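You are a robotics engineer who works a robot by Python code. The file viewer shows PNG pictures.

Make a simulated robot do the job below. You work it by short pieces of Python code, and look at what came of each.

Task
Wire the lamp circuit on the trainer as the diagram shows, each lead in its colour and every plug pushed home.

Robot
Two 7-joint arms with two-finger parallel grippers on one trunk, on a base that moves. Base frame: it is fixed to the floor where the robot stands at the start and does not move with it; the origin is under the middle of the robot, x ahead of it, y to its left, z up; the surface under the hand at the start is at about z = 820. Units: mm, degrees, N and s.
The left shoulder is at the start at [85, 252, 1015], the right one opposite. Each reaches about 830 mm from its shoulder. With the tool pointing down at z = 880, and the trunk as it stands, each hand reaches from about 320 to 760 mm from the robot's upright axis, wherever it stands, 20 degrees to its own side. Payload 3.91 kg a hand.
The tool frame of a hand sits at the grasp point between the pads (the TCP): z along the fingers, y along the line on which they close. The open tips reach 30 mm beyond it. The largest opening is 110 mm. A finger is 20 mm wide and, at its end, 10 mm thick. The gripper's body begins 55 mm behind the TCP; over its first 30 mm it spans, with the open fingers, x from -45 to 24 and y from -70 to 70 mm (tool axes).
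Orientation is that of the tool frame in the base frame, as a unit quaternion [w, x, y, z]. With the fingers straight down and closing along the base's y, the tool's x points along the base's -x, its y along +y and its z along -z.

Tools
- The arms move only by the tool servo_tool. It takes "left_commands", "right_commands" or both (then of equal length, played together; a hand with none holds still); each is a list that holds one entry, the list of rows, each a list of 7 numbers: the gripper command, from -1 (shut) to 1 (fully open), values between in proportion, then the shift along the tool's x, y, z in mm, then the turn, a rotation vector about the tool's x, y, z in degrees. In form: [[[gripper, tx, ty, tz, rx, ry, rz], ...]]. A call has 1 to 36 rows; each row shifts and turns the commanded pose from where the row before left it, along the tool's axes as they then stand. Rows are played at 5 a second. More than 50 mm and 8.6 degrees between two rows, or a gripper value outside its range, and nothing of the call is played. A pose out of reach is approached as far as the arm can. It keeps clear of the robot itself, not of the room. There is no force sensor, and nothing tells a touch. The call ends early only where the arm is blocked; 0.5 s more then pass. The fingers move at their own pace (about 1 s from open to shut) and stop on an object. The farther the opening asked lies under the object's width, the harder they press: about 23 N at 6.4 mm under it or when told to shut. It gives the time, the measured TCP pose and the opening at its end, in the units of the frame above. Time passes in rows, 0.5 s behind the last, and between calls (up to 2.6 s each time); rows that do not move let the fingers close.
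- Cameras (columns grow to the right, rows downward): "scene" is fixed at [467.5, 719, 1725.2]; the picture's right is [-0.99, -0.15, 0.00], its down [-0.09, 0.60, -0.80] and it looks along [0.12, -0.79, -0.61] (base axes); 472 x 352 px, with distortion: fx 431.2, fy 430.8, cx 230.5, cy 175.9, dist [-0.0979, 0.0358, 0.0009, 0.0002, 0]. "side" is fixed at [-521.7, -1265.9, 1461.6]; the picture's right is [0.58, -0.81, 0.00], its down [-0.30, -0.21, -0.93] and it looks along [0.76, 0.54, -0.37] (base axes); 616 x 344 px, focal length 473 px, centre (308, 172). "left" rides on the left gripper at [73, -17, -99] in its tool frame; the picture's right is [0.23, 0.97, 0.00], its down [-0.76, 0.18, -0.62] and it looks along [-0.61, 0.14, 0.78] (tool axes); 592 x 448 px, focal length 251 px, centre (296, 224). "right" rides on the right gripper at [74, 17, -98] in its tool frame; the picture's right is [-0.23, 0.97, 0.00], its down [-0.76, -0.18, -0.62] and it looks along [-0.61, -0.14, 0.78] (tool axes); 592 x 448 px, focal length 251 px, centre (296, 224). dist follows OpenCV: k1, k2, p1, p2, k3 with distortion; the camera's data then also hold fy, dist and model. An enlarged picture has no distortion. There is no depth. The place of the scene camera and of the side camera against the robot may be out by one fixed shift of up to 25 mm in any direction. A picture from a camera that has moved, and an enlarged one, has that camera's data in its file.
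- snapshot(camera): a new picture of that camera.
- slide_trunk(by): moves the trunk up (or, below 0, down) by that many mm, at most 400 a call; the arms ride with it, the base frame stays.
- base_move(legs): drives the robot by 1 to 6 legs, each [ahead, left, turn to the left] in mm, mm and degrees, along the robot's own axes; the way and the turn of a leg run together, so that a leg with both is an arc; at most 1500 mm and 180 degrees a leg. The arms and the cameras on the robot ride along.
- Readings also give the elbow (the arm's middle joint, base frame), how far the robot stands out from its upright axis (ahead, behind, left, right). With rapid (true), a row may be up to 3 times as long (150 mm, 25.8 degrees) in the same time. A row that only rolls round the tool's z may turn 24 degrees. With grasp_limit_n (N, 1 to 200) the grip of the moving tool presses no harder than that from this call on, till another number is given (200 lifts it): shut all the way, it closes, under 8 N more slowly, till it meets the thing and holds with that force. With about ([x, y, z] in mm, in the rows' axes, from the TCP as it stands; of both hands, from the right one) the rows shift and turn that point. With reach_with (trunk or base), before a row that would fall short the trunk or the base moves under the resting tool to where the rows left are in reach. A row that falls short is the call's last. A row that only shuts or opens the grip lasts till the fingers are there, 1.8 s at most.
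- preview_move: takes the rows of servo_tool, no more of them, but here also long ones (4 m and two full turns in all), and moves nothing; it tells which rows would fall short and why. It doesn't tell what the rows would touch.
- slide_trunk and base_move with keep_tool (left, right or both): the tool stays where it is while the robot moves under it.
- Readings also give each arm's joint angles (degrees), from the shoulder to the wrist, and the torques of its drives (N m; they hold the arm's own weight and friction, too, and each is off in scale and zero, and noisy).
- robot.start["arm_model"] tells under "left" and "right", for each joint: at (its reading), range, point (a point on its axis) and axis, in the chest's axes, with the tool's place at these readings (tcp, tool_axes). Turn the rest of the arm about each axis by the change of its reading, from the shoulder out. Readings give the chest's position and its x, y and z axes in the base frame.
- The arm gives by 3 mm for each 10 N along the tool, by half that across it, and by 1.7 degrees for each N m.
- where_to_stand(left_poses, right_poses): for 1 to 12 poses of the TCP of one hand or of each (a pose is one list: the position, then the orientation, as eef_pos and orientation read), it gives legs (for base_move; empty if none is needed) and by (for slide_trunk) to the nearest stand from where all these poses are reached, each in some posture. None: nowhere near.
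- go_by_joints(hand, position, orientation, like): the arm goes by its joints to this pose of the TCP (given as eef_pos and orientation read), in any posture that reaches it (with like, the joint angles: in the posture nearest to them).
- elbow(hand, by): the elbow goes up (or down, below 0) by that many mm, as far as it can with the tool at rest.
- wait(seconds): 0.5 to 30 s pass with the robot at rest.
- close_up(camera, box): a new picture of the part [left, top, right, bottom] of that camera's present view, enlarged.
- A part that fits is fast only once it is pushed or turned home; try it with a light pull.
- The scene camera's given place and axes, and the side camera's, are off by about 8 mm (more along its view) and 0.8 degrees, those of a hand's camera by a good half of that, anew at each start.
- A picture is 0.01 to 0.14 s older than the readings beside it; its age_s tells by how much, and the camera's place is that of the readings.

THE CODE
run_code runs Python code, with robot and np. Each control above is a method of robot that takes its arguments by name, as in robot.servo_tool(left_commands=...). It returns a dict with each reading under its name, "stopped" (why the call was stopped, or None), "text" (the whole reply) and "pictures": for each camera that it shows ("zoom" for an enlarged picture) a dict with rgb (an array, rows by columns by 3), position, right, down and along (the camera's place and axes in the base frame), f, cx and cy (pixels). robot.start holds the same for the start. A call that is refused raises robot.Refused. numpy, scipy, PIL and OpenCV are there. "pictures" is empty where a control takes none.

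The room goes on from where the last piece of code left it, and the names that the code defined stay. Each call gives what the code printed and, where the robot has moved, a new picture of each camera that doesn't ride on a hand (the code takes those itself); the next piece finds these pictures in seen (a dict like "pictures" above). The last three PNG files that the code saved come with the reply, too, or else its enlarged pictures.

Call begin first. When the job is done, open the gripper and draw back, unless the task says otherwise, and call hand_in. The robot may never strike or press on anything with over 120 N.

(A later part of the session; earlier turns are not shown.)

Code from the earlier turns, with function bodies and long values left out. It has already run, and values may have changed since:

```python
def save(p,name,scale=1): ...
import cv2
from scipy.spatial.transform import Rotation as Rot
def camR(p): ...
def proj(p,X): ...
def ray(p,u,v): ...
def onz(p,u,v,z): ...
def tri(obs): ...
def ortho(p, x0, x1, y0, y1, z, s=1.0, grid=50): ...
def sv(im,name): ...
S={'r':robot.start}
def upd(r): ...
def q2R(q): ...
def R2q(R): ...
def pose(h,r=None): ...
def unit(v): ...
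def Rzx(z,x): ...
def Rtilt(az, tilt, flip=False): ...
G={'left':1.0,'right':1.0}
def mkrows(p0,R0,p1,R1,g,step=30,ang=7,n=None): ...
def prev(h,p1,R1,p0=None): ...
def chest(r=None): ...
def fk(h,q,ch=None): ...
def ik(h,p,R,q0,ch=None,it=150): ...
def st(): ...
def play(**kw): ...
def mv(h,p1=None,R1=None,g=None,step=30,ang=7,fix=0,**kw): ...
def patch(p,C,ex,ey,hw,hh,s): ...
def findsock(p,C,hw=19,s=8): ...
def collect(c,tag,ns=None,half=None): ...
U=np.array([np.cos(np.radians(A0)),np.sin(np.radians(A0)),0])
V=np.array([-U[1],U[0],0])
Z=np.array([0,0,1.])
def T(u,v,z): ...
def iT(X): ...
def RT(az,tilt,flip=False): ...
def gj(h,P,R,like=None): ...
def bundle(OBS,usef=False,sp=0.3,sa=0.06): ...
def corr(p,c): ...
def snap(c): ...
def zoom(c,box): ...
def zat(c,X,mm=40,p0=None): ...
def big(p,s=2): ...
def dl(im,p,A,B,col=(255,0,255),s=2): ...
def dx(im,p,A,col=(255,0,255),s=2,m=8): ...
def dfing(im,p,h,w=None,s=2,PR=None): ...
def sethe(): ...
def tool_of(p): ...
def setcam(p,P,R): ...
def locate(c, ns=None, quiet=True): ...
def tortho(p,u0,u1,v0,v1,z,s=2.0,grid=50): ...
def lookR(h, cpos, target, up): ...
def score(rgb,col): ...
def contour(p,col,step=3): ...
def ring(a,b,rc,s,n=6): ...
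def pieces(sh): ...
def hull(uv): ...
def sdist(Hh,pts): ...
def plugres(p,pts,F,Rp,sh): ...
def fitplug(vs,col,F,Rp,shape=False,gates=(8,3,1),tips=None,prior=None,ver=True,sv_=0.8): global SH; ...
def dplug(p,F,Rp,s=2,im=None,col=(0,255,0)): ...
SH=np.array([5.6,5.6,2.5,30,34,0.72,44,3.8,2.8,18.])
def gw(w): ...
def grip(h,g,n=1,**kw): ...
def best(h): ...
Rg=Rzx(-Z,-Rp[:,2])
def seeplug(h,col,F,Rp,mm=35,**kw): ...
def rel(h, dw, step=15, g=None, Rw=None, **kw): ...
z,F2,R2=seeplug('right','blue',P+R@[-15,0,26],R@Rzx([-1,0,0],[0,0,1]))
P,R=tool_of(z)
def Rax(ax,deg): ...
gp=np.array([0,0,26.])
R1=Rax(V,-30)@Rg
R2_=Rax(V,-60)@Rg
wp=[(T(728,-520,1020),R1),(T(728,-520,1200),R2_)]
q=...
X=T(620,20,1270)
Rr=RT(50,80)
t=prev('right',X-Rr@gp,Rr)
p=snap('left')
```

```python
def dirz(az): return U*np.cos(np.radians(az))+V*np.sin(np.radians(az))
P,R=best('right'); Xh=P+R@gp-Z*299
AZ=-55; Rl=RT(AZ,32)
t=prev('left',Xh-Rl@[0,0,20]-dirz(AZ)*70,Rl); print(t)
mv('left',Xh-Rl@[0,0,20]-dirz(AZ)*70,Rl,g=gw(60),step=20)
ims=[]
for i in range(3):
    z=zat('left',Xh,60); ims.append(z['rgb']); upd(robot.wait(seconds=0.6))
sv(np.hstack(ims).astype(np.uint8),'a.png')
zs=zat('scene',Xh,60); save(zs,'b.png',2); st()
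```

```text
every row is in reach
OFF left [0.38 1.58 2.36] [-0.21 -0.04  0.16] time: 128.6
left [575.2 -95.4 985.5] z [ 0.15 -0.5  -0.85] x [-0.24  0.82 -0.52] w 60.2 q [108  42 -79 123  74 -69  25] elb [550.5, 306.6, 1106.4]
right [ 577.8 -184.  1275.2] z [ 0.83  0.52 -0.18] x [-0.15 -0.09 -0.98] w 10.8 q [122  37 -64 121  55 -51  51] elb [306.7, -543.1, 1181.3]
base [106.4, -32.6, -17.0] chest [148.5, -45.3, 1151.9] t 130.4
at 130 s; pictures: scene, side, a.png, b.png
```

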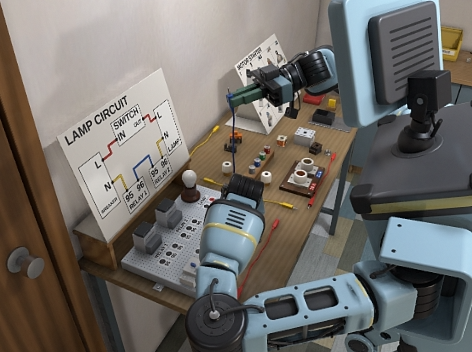

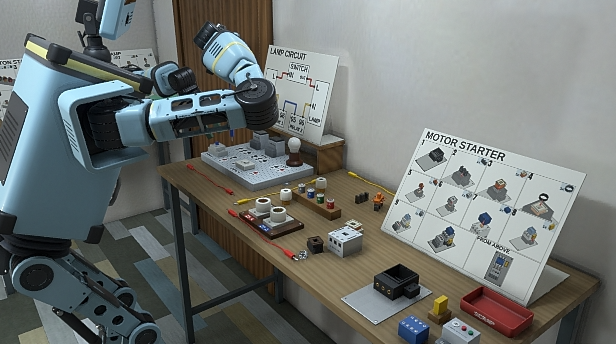

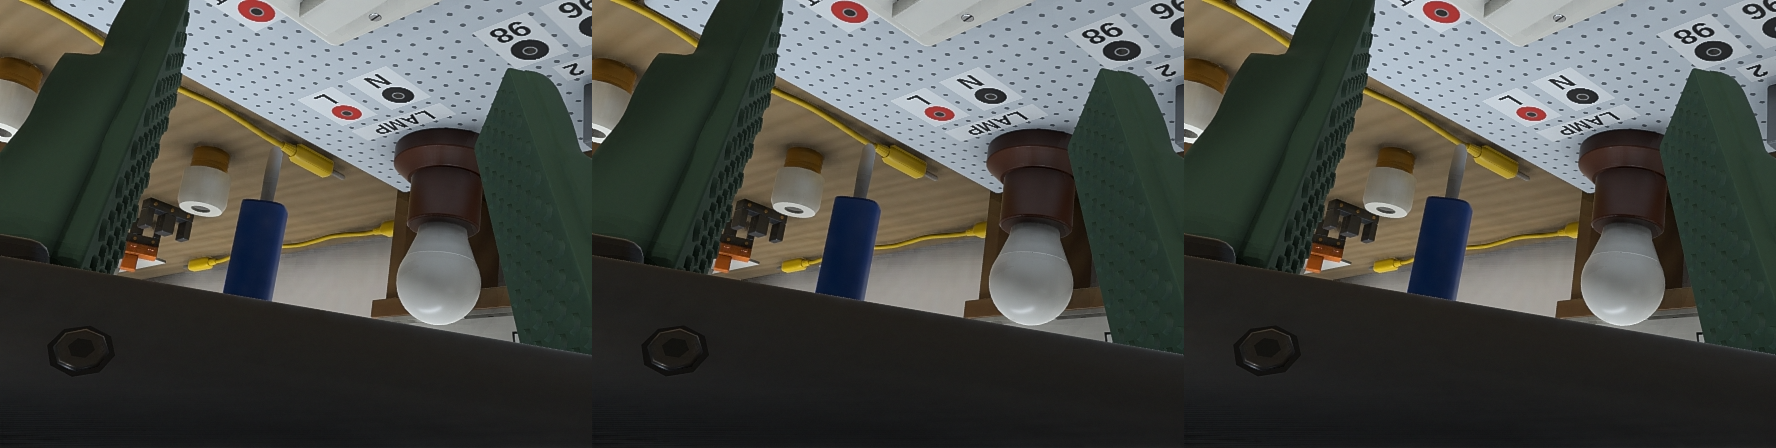

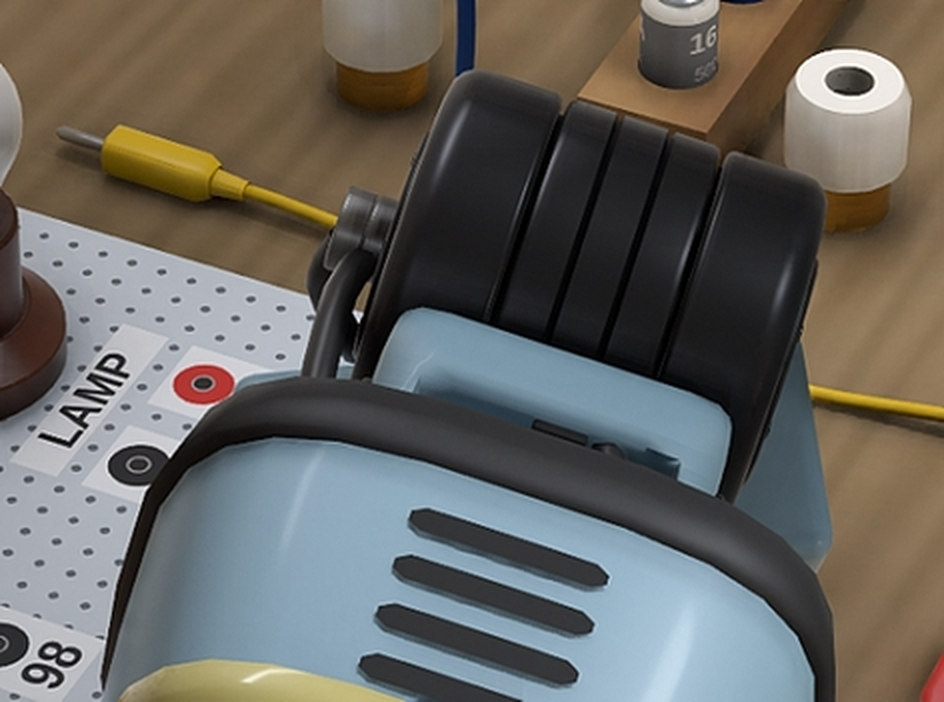

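```python
def blob(p,col,near):
    m=(score(p['rgb'],col)>0).astype(np.uint8); dt=cv2.distanceTransform(m,cv2.DIST_L2,5); uv,d=proj(p,near)
    th=3.8*p['f']/d[0]; n,lab,stt,cen=cv2.connectedComponentsWithStats((dt>th).astype(np.uint8))
    if n<2: return None
    i=1+np.argmin([np.linalg.norm(c-uv[0])-0.3*np.sqrt(s[4]) for c,s in zip(cen[1:],stt[1:])]); return cen[i]+.5
def seehang(h,col,Xh,az,tilt=32,d=55,up=40,side=(-18,18)):
    Rl=RT(az,tilt); vs=[]
    for s in side:
        mv(h,Xh-Rl@[0,s,20]-dirz(az)*d+Z*up,Rl,step=20); z=zat(h,Xh,45); vs.append(z)
    b=[blob(v,col,Xh) for v in vs]; X,e=tri([(v,*c) for v,c in zip(vs,b)])
    fits=[]
    for rz in(0,45):
        fits.append(fitplug(vs,col,X-Z*16,Rzx(-Z,dirz(az+rz)),gates=(5,2,1)))
        fits[-1]+=(sum(np.mean(np.minimum(np.abs(plugres(v,contour(v,col),fits[-1][0]+v['off'],fits[-1][1],SH)),0.6)) for v in vs),[v['off'] for v in vs])
    F,Rp,_,of=min(fits,key=lambda f:f[2])
    for v,o in zip(vs,of): v['off']=o
    print('hang F',iT(F),'axis',iT(Rp[:,2]),'roll',np.degrees(np.arctan2(Rp[:,0]@V,Rp[:,0]@U)),'expected centre',iT(Xh))
    sv(np.hstack([dplug(v,F,Rp,1.3) for v in vs]),'a.png')
    return F,Rp
F,Rp=seehang('left','blue',Xh,AZ)
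```

```text
OFF left [-2.52  0.8  -0.84] [ 0.13 -0.01  0.08] time: 131.4
fit n [131, 168] med [0.083, 0.087] off [[-1.0, -0.3, 0.6], [1.0, 0.3, -0.6]]
fit n [131, 168] med [0.083, 0.087] off [[-1.0, -0.3, 0.6], [1.0, 0.3, -0.6]]
hang F [618.51  13.41 964.01] axis [ 0.    0.04 -1.  ] roll -44.72345048341091 expected centre [622.31  22.3  970.6 ]
at 132 s; pictures: scene, side, a.png
```

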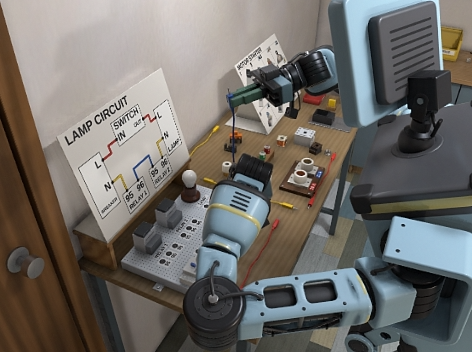

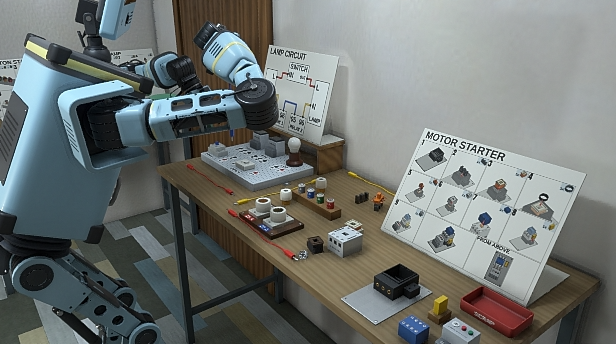

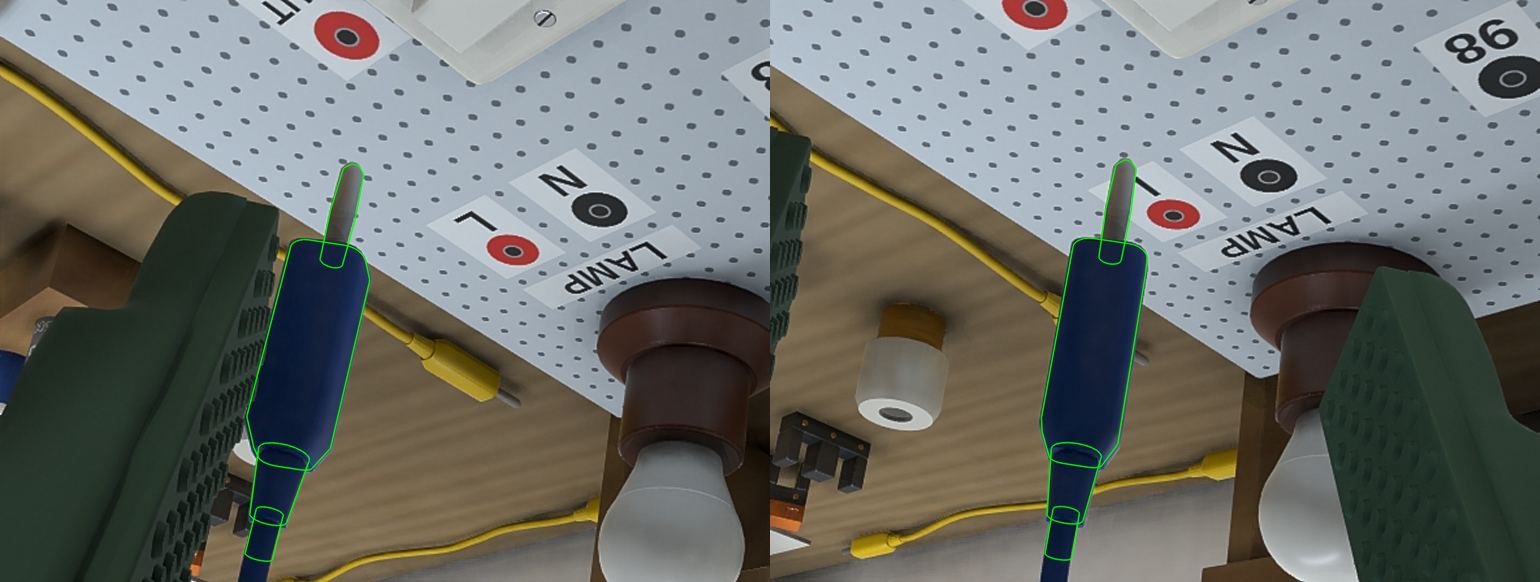

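```python
TH=32.
def inhand0(th=TH,s=20,c=(-2,0,21)):
    a=np.array([np.sin(np.radians(th)),0,np.cos(np.radians(th))]); return np.array(c)+a*s, np.stack([np.cross([0,1,0],a),[0,1,0],a],1)
def snaproll(Rp,y):
    c=[Rp@Rot.from_euler('z',90*k,degrees=True).as_matrix() for k in range(4)]; return max(c,key=lambda M:M[:,1]@y)
def grasp_pose(F,Rp,y):
    Ft,Rt=inhand0(); R=snaproll(Rp,y)@Rt.T; return F-R@Ft,R
Pg,Rg=grasp_pose(F,Rp,pose('left')[1][:,1]); print(iT(Pg),iT(Rg[:,2]))
back=-unit(Rg[:,2]*[1,1,0])
mv('left',Pg+back*35+Z*5,Rg,g=gw(44),step=15)
mv('left',Pg+back*8,Rg,step=10)
z,F2,R2=seeplug('left','blue',F,Rp,gates=(4,2,1)); P,R=tool_of(z); print('F in tool',R.T@(F2-P),R.T@R2[:,2],'want',inhand0()[0],'by world',R.T@(F-P))
im=dplug(z,F2,R2); dfing(im,z,'left',PR=(P,R)); sv(im,'a.png')
save(zat('side',F,100),'b.png',2)
```

```text
[ 609.22   21.03 1001.03] [ 0.38 -0.34 -0.86]
fit n [225] med [0.074] off [[0.0, -0.0, -0.0]]
F in tool [-0.01  1.58 41.72] [ 0.58 -0.01  0.81] want [ 8.6   0.   37.96] by world [ 0.11  0.73 40.77]
at 134 s; pictures: scene, side, a.png, b.png
```

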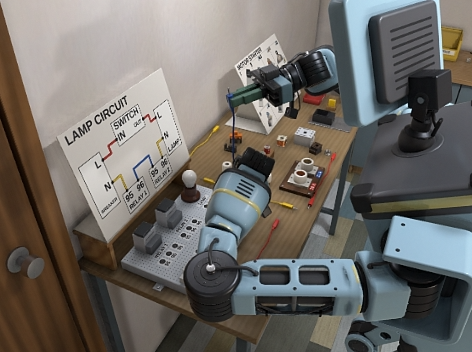

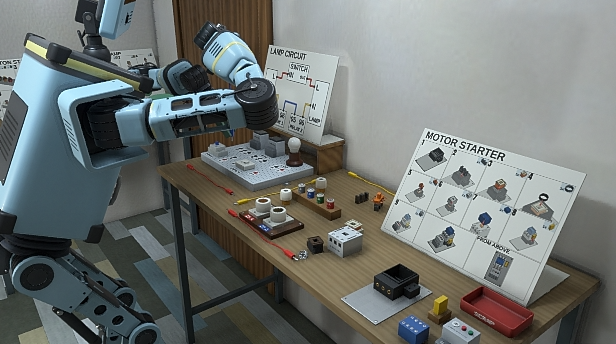

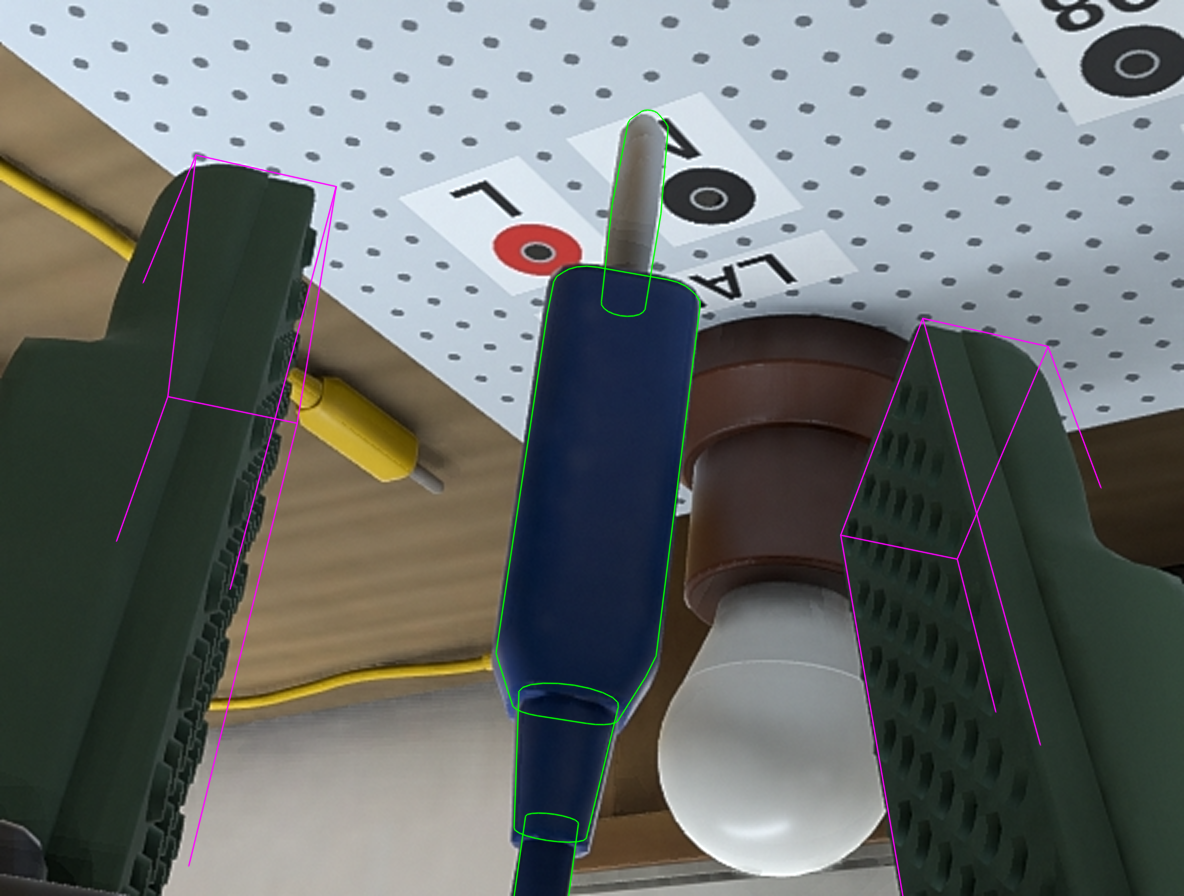

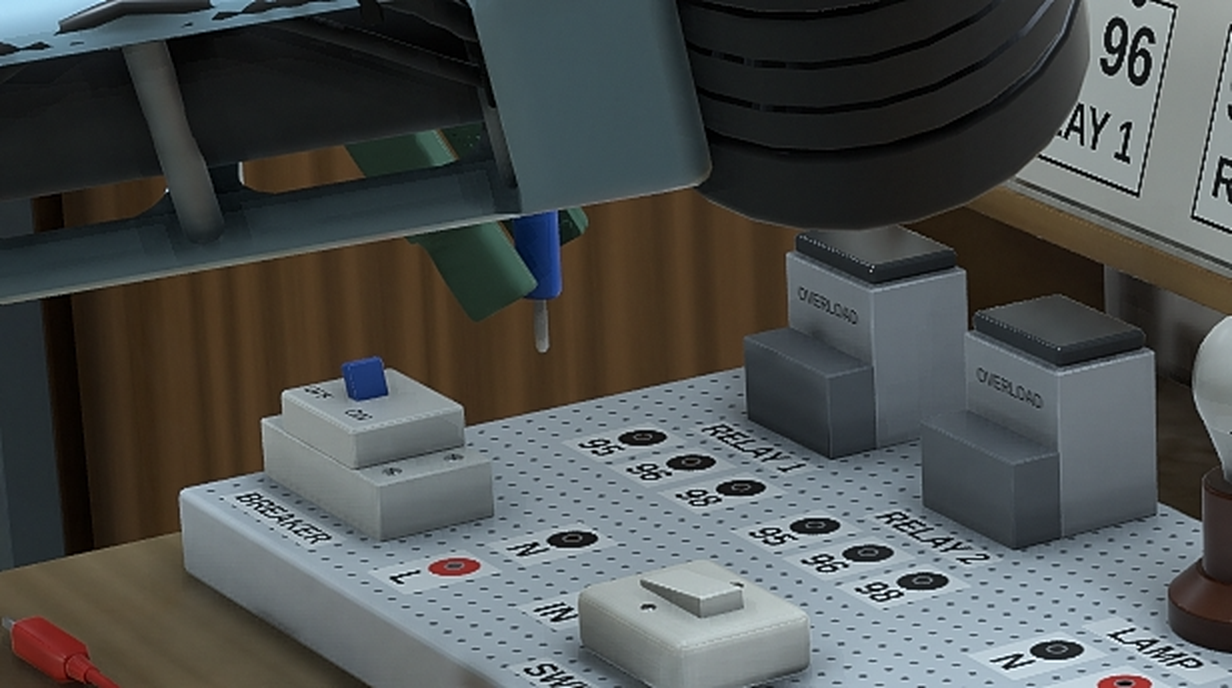

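```python
Fm=(R.T@(F2-P)+R.T@(F-P))/2; d=Fm-inhand0()[0]; d[1]+=0.7
rel('left',R@d,step=5)
grip('left',-1); print(S['r']['left_gripper_width'])
P,R=best('left'); Ft,Rt=inhand0()
z,F2,R2=seeplug('left','blue',P+R@Ft,R@Rt,gates=(4,2,1)); P,R=tool_of(z); print('F in tool',R.T@(F2-P),R.T@R2[:,2])
sv(dplug(z,F2,R2),'a.png'); save(zat('side',F,60),'b.png',2)
```

```text
11.0
fit n [71] med [0.09] off [[-0.0, 0.0, 0.0]]
F in tool [ 3.97 -0.75 38.52] [0.52 0.01 0.85]
at 136 s; pictures: scene, side, a.png, b.png
```

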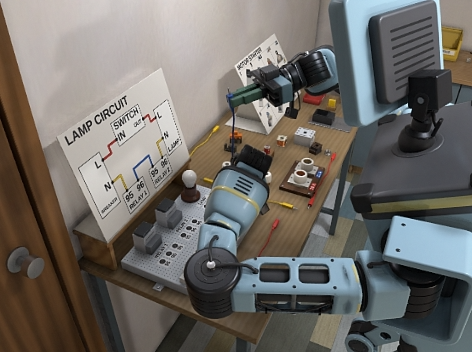

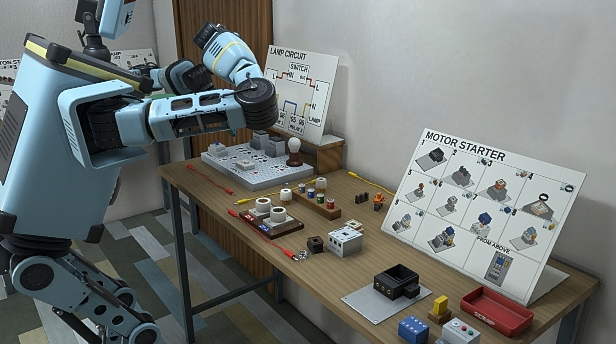

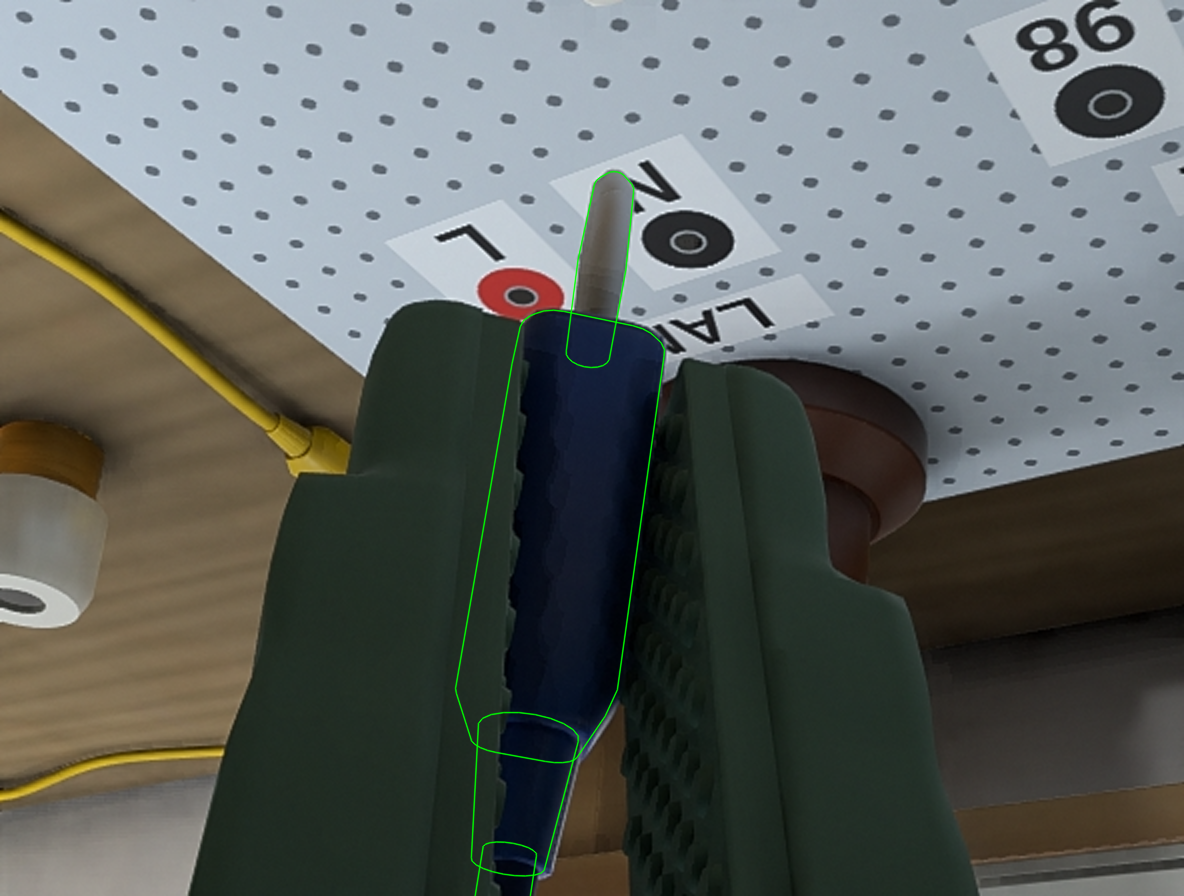

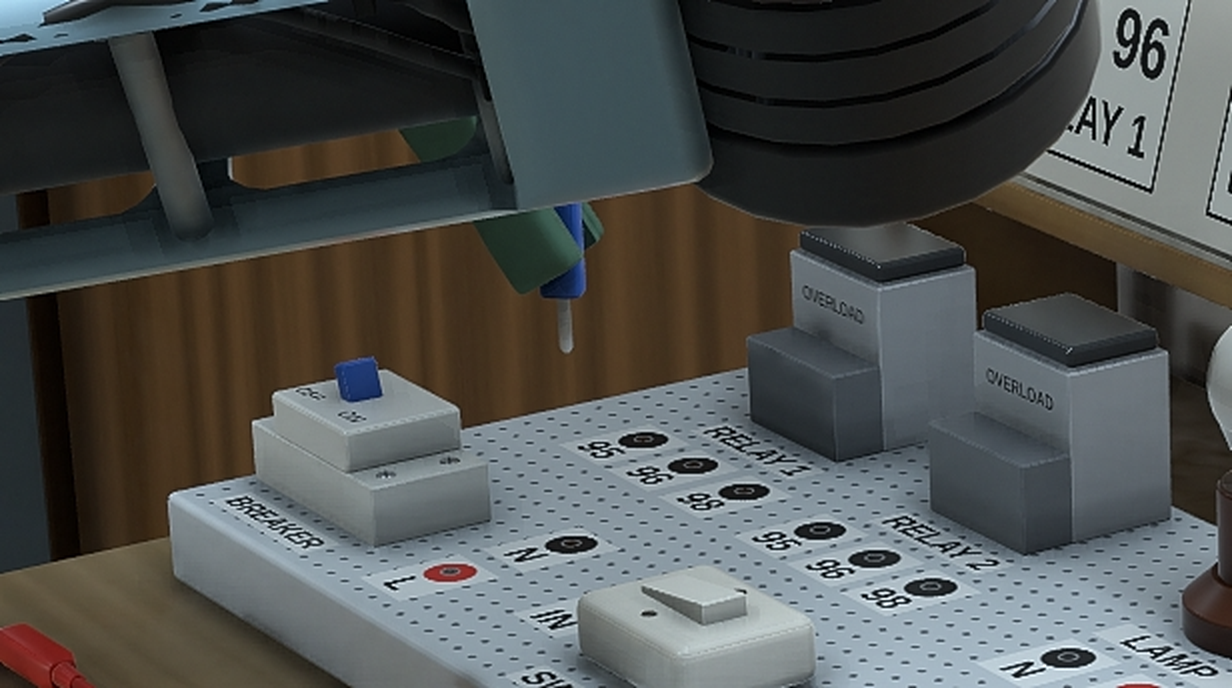

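```python
def rows2(tl,tr,step=20,ang=6):
    n=1
    for h,t in(('left',tl),('right',tr)):
        if t is not None: n=max(n,len(mkrows(*pose(h),t[0],t[1],0,step,ang)))
    kw={}
    for h,t in(('left',tl),('right',tr)):
        if t is not None: kw[h+'_commands']=mkrows(*pose(h),t[0],t[1],G[h],n=n)
    return kw,n
def mv2(tl,tr,step=20,ang=6,check=True):
    kw,n=rows2(tl,tr,step,ang)
    if check:
        k2,n2=rows2(tl,tr,45,8); t=robot.preview_move(**{k:[v[:36]] for k,v in k2.items()})['text']
        if 'fall short' in t: print(t); raise RuntimeError('preview')
    for i in range(0,n,36):
        r=play(**{k:[v[i:i+36]] for k,v in kw.items()})
        if r['stopped']: raise RuntimeError('stopped')
    for h,t in(('left',tl),('right',tr)):
        if t is not None:
            e=t[0]-pose(h)[0]
            if np.linalg.norm(e)>5: print('OFF',h,e)
    return r
def at(X,R,pt=gp): return (np.asarray(X,float)-R@pt,R)
def Rroll(R,deg): return R@Rot.from_euler('z',deg,degrees=True).as_matrix()
Rh=RT(75,80)
print(iT(Rroll(Rh,90)[:,0]),iT(Rroll(Rh,-90)[:,0]))
for rr in (0,-90,-135,-180):
    q,e,ea,pts=ik('right',*at(T(630,0,1100),Rroll(Rh,rr)),[110,50,-60,110,80,-60,rr+30]); print(rr,q.round(0),e,iT(pts[3]))
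```

```text
[-0.97  0.26 -0.  ] [ 0.97 -0.26 -0.  ]
0 [ 75.  33. -38. 114.  88. -48. -19.] 4.898108710339695e-13 [ 414.19 -410.77  972.41]
-90 [  75.   33.  -38.  114.   88.  -47. -109.] 1.9895196601282805e-13 [ 414.51 -413.15  975.12]
-135 [  76.   34.  -39.  114.   89.  -46. -154.] 1.1368683772161603e-13 [ 414.89 -416.15  978.61]
-180 [  78.   36.  -42.  114.   90.  -44. -171.] 0.2057866038558471 [ 415.88 -423.62  987.96]
at 136 s; pictures: none, as the robot has not moved
```

```python
gl=np.array([-2,0,21.])
mv2(None,at(T(625,5,1220),RT(62,80)))
mv2(at(T(600,70,1030),RT(-60,32),gl),at(T(630,-30,1190),Rh)); st()
mv2(at(T(600,70,1110),RT(-65,32),gl),at(T(630,-40,1120),Rroll(Rh,85)),ang=8); st()
save(zat('scene',T(615,20,1120),150),'a.png',2); save(snap('right'),'b.png',2)
```

```text
left [ 586.2 -104.5 1049.2] z [ 0.11 -0.52 -0.85] x [-0.18  0.83 -0.53] w 11.0 q [113  40 -75 117  85 -72  17] elb [556.7, 293.2, 1138.8]
right [ 572.5 -245.  1195.6] z [ 0.53  0.83 -0.18] x [-0.1  -0.15 -0.98] w 10.8 q [107  49 -64 113 114 -32 -21] elb [247.3, -587.6, 1123.0]
base [106.4, -32.6, -17.1] chest [148.1, -45.4, 1153.6] t 138.6
left [ 594.2 -108.6 1125.9] z [ 0.06 -0.52 -0.85] x [-0.11  0.84 -0.53] w 11.0 q [119  37 -69 109  96 -79   8] elb [557.4, 275.2, 1174.6]
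right [ 573.8 -254.5 1122.9] z [ 0.54  0.83 -0.16] x [-0.84  0.53 -0.09] w 10.8 q [109  54 -80 114 131 -21  41] elb [225.7, -595.5, 1124.2]
base [106.4, -32.6, -17.0] chest [148.3, -45.3, 1155.2] t 141.2
at 141 s; pictures: scene, side, a.png, b.png
```

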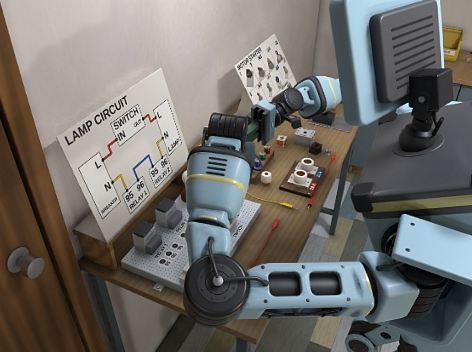

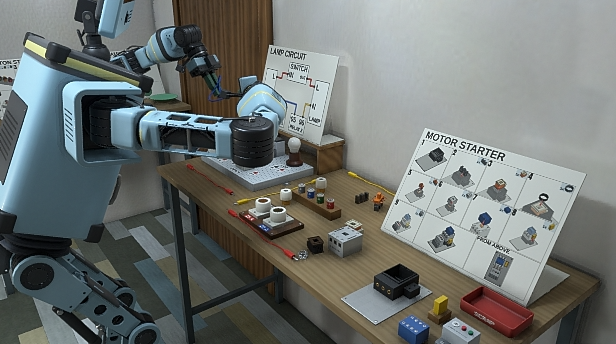

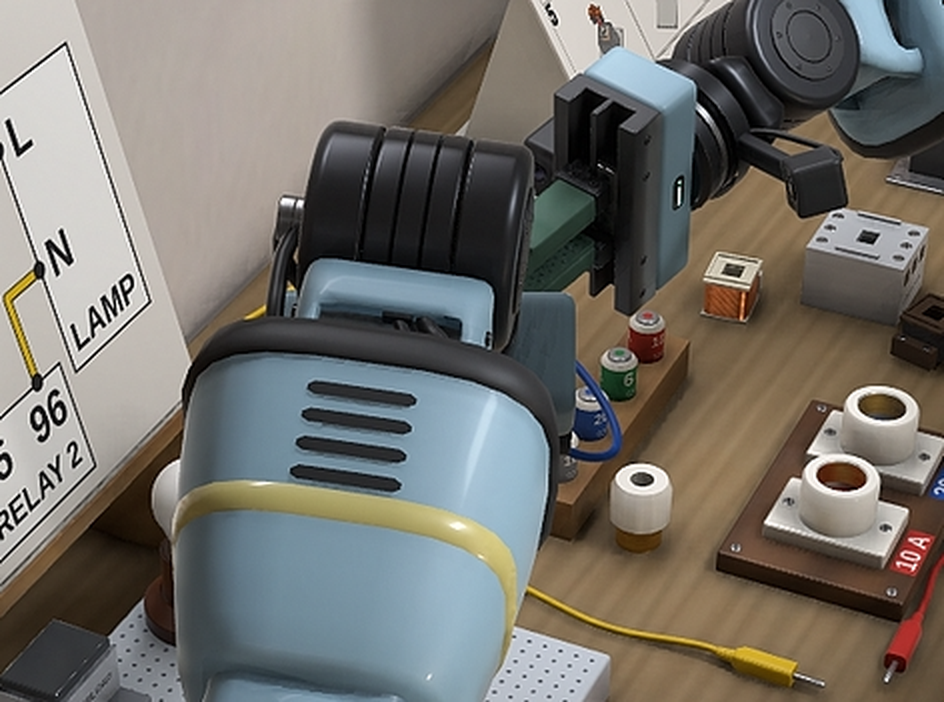

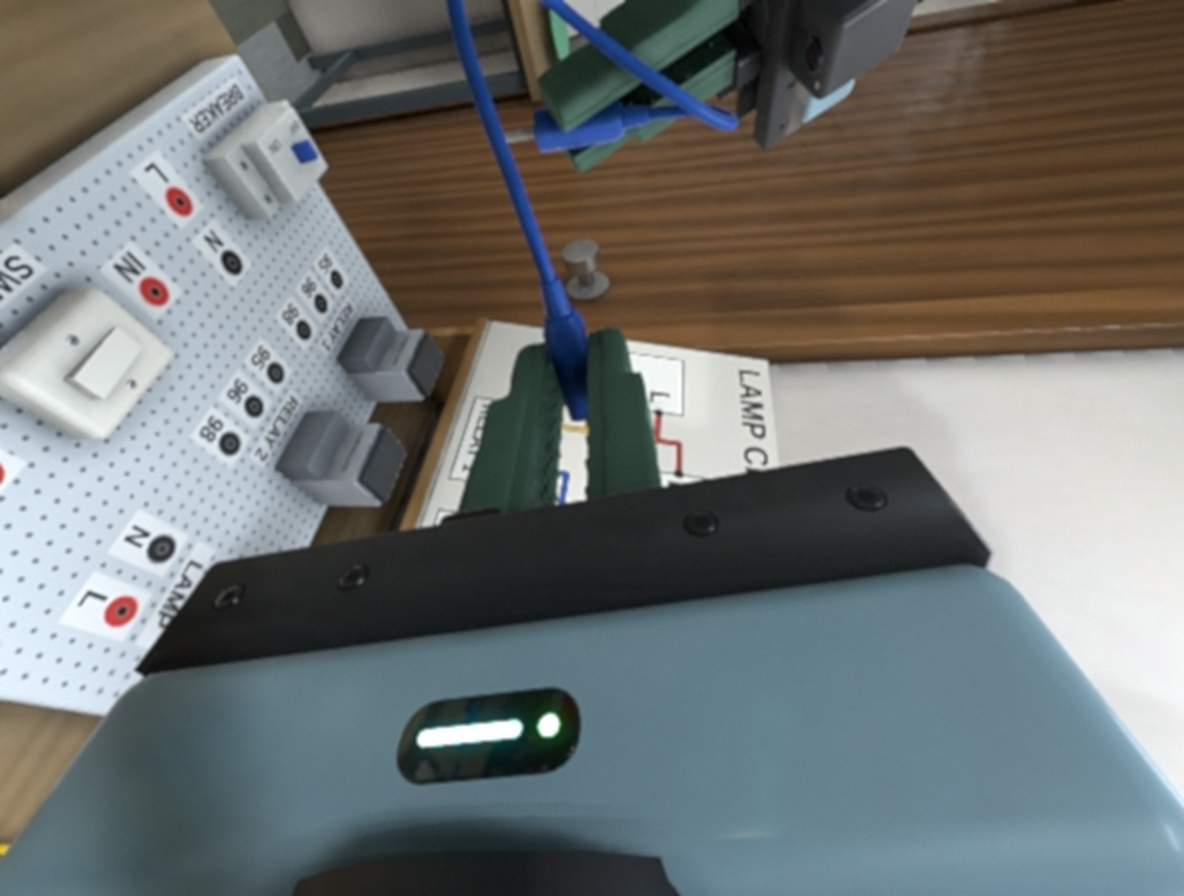

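```python
mv2(at(T(600,70,1180),RT(-65,32),gl),at(T(615,5,1045),Rroll(Rh,170)),ang=8); st()
save(snap('right'),'b.png',2)
grip('right',gw(70))
P,R=pose('right'); rel('right',-R[:,2]*70,step=20)
upd(robot.wait(seconds=2))
save(snap('right'),'a.png',2)
```

```text
left [ 589.8 -105.6 1197.8] z [ 0.07 -0.52 -0.85] x [-0.1   0.84 -0.53] w 11.0 q [127  34 -66 103 102 -85   8] elb [560.1, 264.0, 1213.0]
right [ 571.7 -208.  1049.3] z [ 0.54  0.83 -0.18] x [-0.05  0.24  0.97] w 10.8 q [110  48 -95 116 141  -7 111] elb [256.3, -579.9, 1119.2]
base [106.4, -32.6, -17.0] chest [148.5, -45.3, 1155.0] t 143.9
at 148 s; pictures: scene, side, b.png, a.png
```

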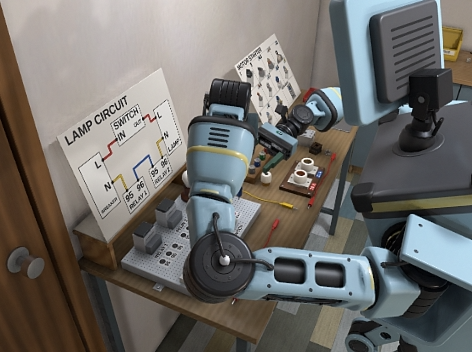

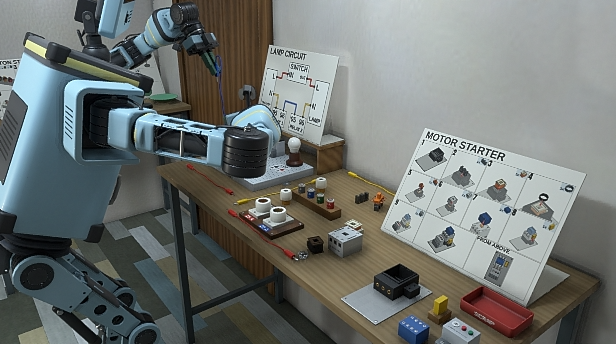

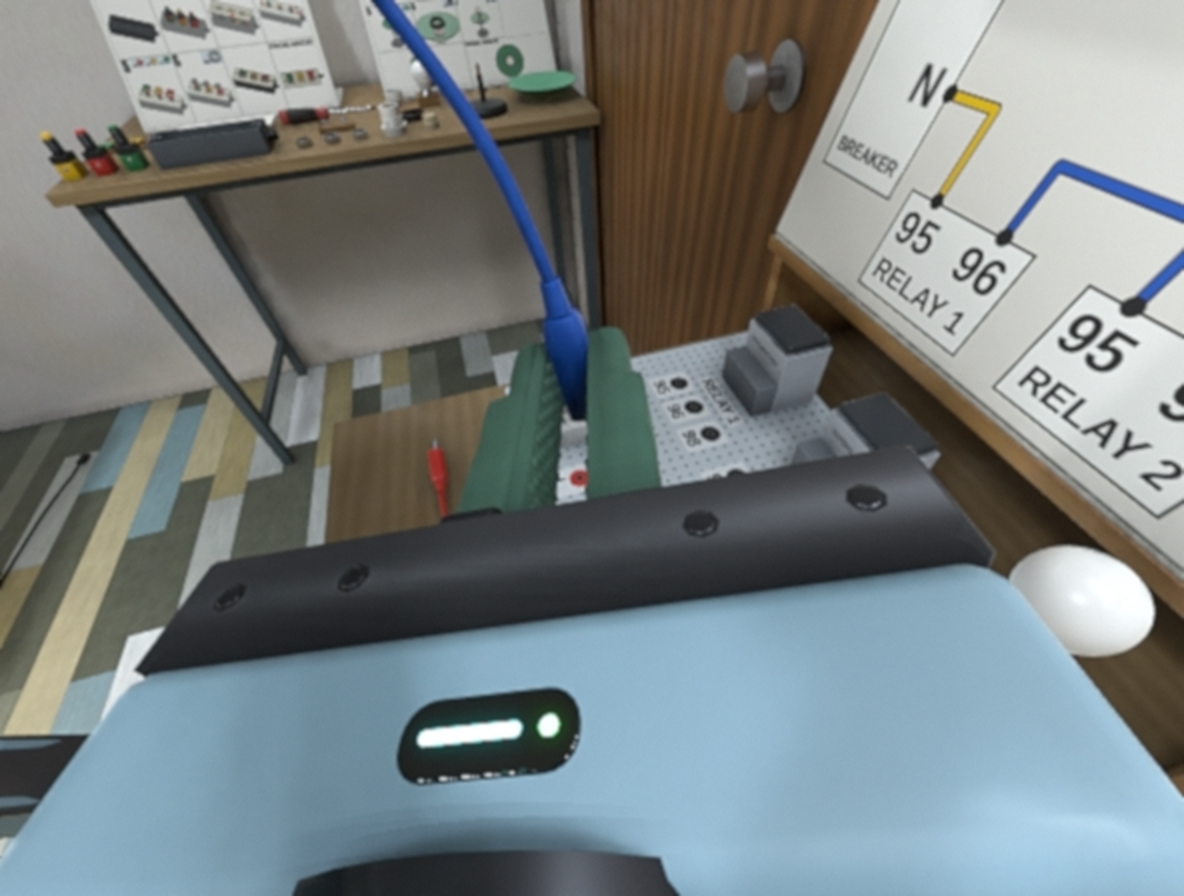

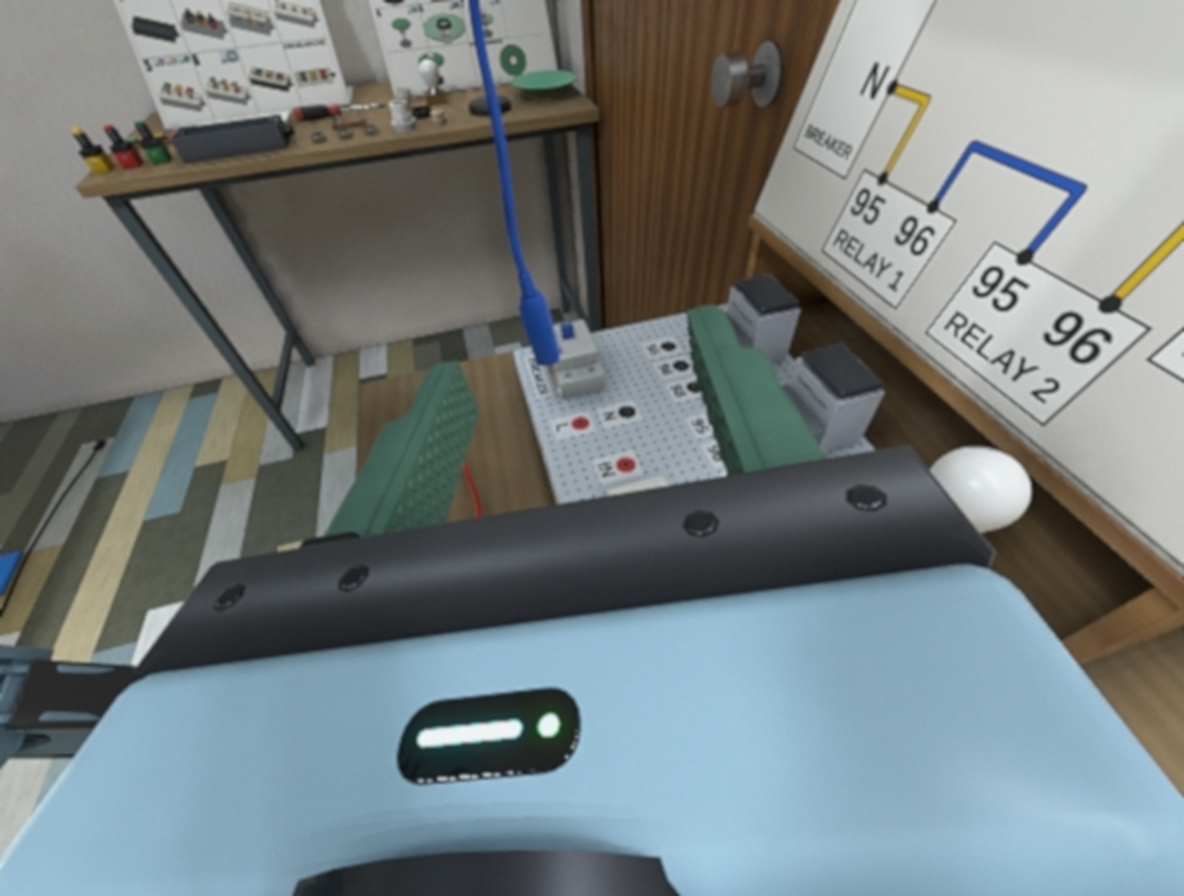

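```python
def score(rgb,col):
    a=cv2.GaussianBlur(np.asarray(rgb).astype(np.float32),(0,0),0.8); R_,G_,B_=a[...,0],a[...,1],a[...,2]; s=R_+G_+B_+30
    if col=='blue': return (B_-np.maximum(R_,G_))/s-0.075
    if col=='red': return (R_-np.maximum(B_,G_))/s-0.19
    if col=='yellow': return (np.minimum(R_,G_*1.15)-B_)/s-0.25
def fithang(vs,col,Xh):
    b=[blob(v,col,Xh) for v in vs]; X,e=tri([(v,*c) for v,c in zip(vs,b)]); fits=[]
    for rz in(0,45):
        f=fitplug(vs,col,X-Z*16,Rzx(-Z,dirz(rz)),gates=(6,2,1),ver=False)
        fits.append(f+(sum(np.mean(np.minimum(np.abs(plugres(v,contour(v,col),f[0]+v['off'],f[1],SH)),0.6)) for v in vs),[v['off'] for v in vs]))
    F,Rp,c,of=min(fits,key=lambda f:f[2])
    for v,o in zip(vs,of): v['off']=o
    print('hang F',iT(F),'axis',iT(Rp[:,2]),'roll',round(np.degrees(np.arctan2(Rp[:,0]@V,Rp[:,0]@U)),1),'exp',iT(Xh),'tri',np.round(e,1),'c',round(c,2))
    sv(np.hstack([dplug(v,F,Rp,1.3) for v in vs]),'a.png')
    return F,Rp
Xh=T(605,15,1020)
vs=[zat('right',Xh,50),zat('left',Xh,60)]
F,Rp=fithang(vs,'blue',Xh); save(snap('left'),'b.png',2)
```

```text
hang F [599.33  17.02 998.71] axis [ 0.1  -0.14 -0.98] roll 72.0 exp [ 605.   15. 1020.] tri [0.3 0.3] c 0.73
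at 148 s; pictures: a.png, b.png
```

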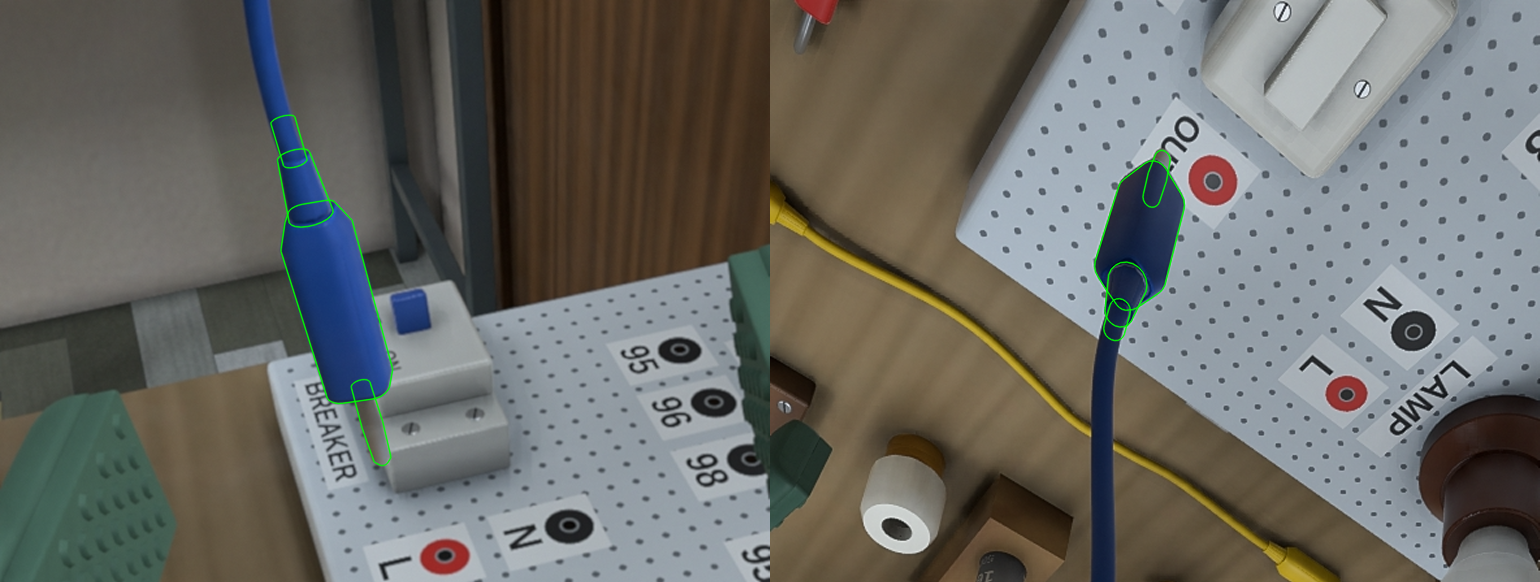

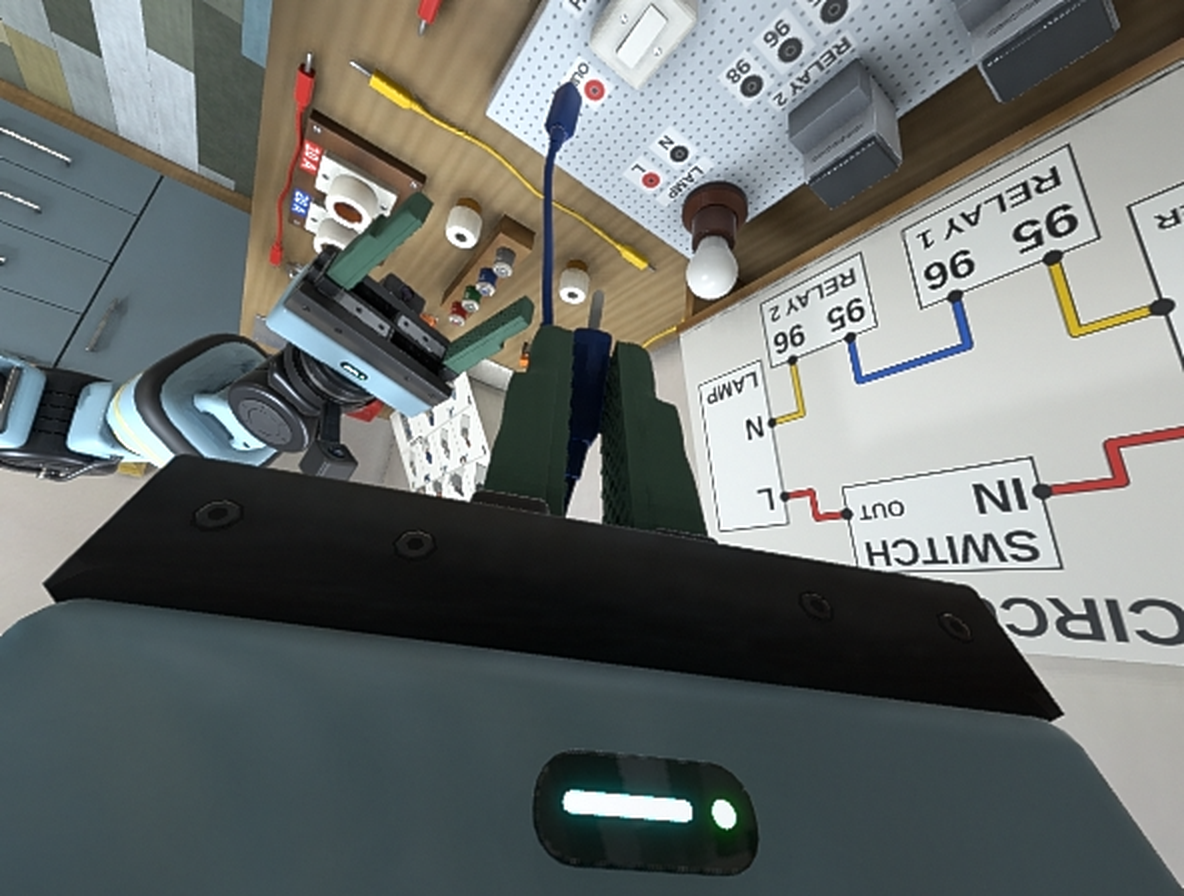

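```python
TH=36.
def inhand0(th=None,s=21,c=(-1,0,21)):
    th=th or TH
    a=np.array([np.sin(np.radians(th)),0,np.cos(np.radians(th))]); return np.array(c)+a*s, np.stack([np.cross([0,1,0],a),[0,1,0],a],1)
Pg,Rg=grasp_pose(F,Rp,RT(65,30)[:,1]); print(iT(Pg),iT(Rg[:,2]),iT(Rg[:,1]))
P,R=pose('right')
mv2(None,(P+Z*10,Rroll(RT(72,62),85)),ang=8); st()
back=-unit(Rg[:,2]*[1,1,0])
mv2(None,(Pg+back*75+Z*20,Rg),ang=8); st()
upd(robot.wait(seconds=1))
Xh=F-Rp[:,2]*16
vs=[zat('right',Xh,50),zat('left',Xh,60)]
F,Rp=fithang(vs,'blue',Xh); save(snap('left'),'b.png',2)
```

```text
[ 591.4     9.96 1036.91] [ 0.26  0.44 -0.86] [-0.95  0.29 -0.14]
left [ 589.6 -105.5 1197.8] z [ 0.07 -0.52 -0.85] x [-0.1   0.84 -0.53] w 11.0 q [127  34 -66 103 102 -85   8] elb [560.1, 264.0, 1213.0]
right [ 534.4 -264.8 1071.7] z [ 0.52  0.71 -0.47] x [-0.83  0.55 -0.08] w 69.7 q [114  58 -85 122 102 -32  72] elb [206.5, -604.8, 1141.0]
base [106.4, -32.6, -17.0] chest [148.4, -45.2, 1155.0] t 150.9
left [ 589.6 -105.3 1197.9] z [ 0.07 -0.52 -0.85] x [-0.1   0.84 -0.53] w 11.0 q [127  34 -66 103 102 -85   8] elb [557.9, 265.9, 1210.2]
right [ 509.2 -222.9 1057.8] z [ 0.39  0.34 -0.86] x [-0.44 -0.75 -0.49] w 69.7 q [128  41 -89 124  88 -64  12] elb [288.7, -558.5, 1203.0]
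base [106.4, -32.6, -17.0] chest [148.7, -45.3, 1152.9] t 153.6
hang F [ 600.02   17.16 1000.53] axis [ 0.1  -0.15 -0.98] roll -19.7 exp [ 597.66   19.32 1014.46] tri [0.9 0.9] c 0.65
at 155 s; pictures: scene, side, a.png, b.png
```

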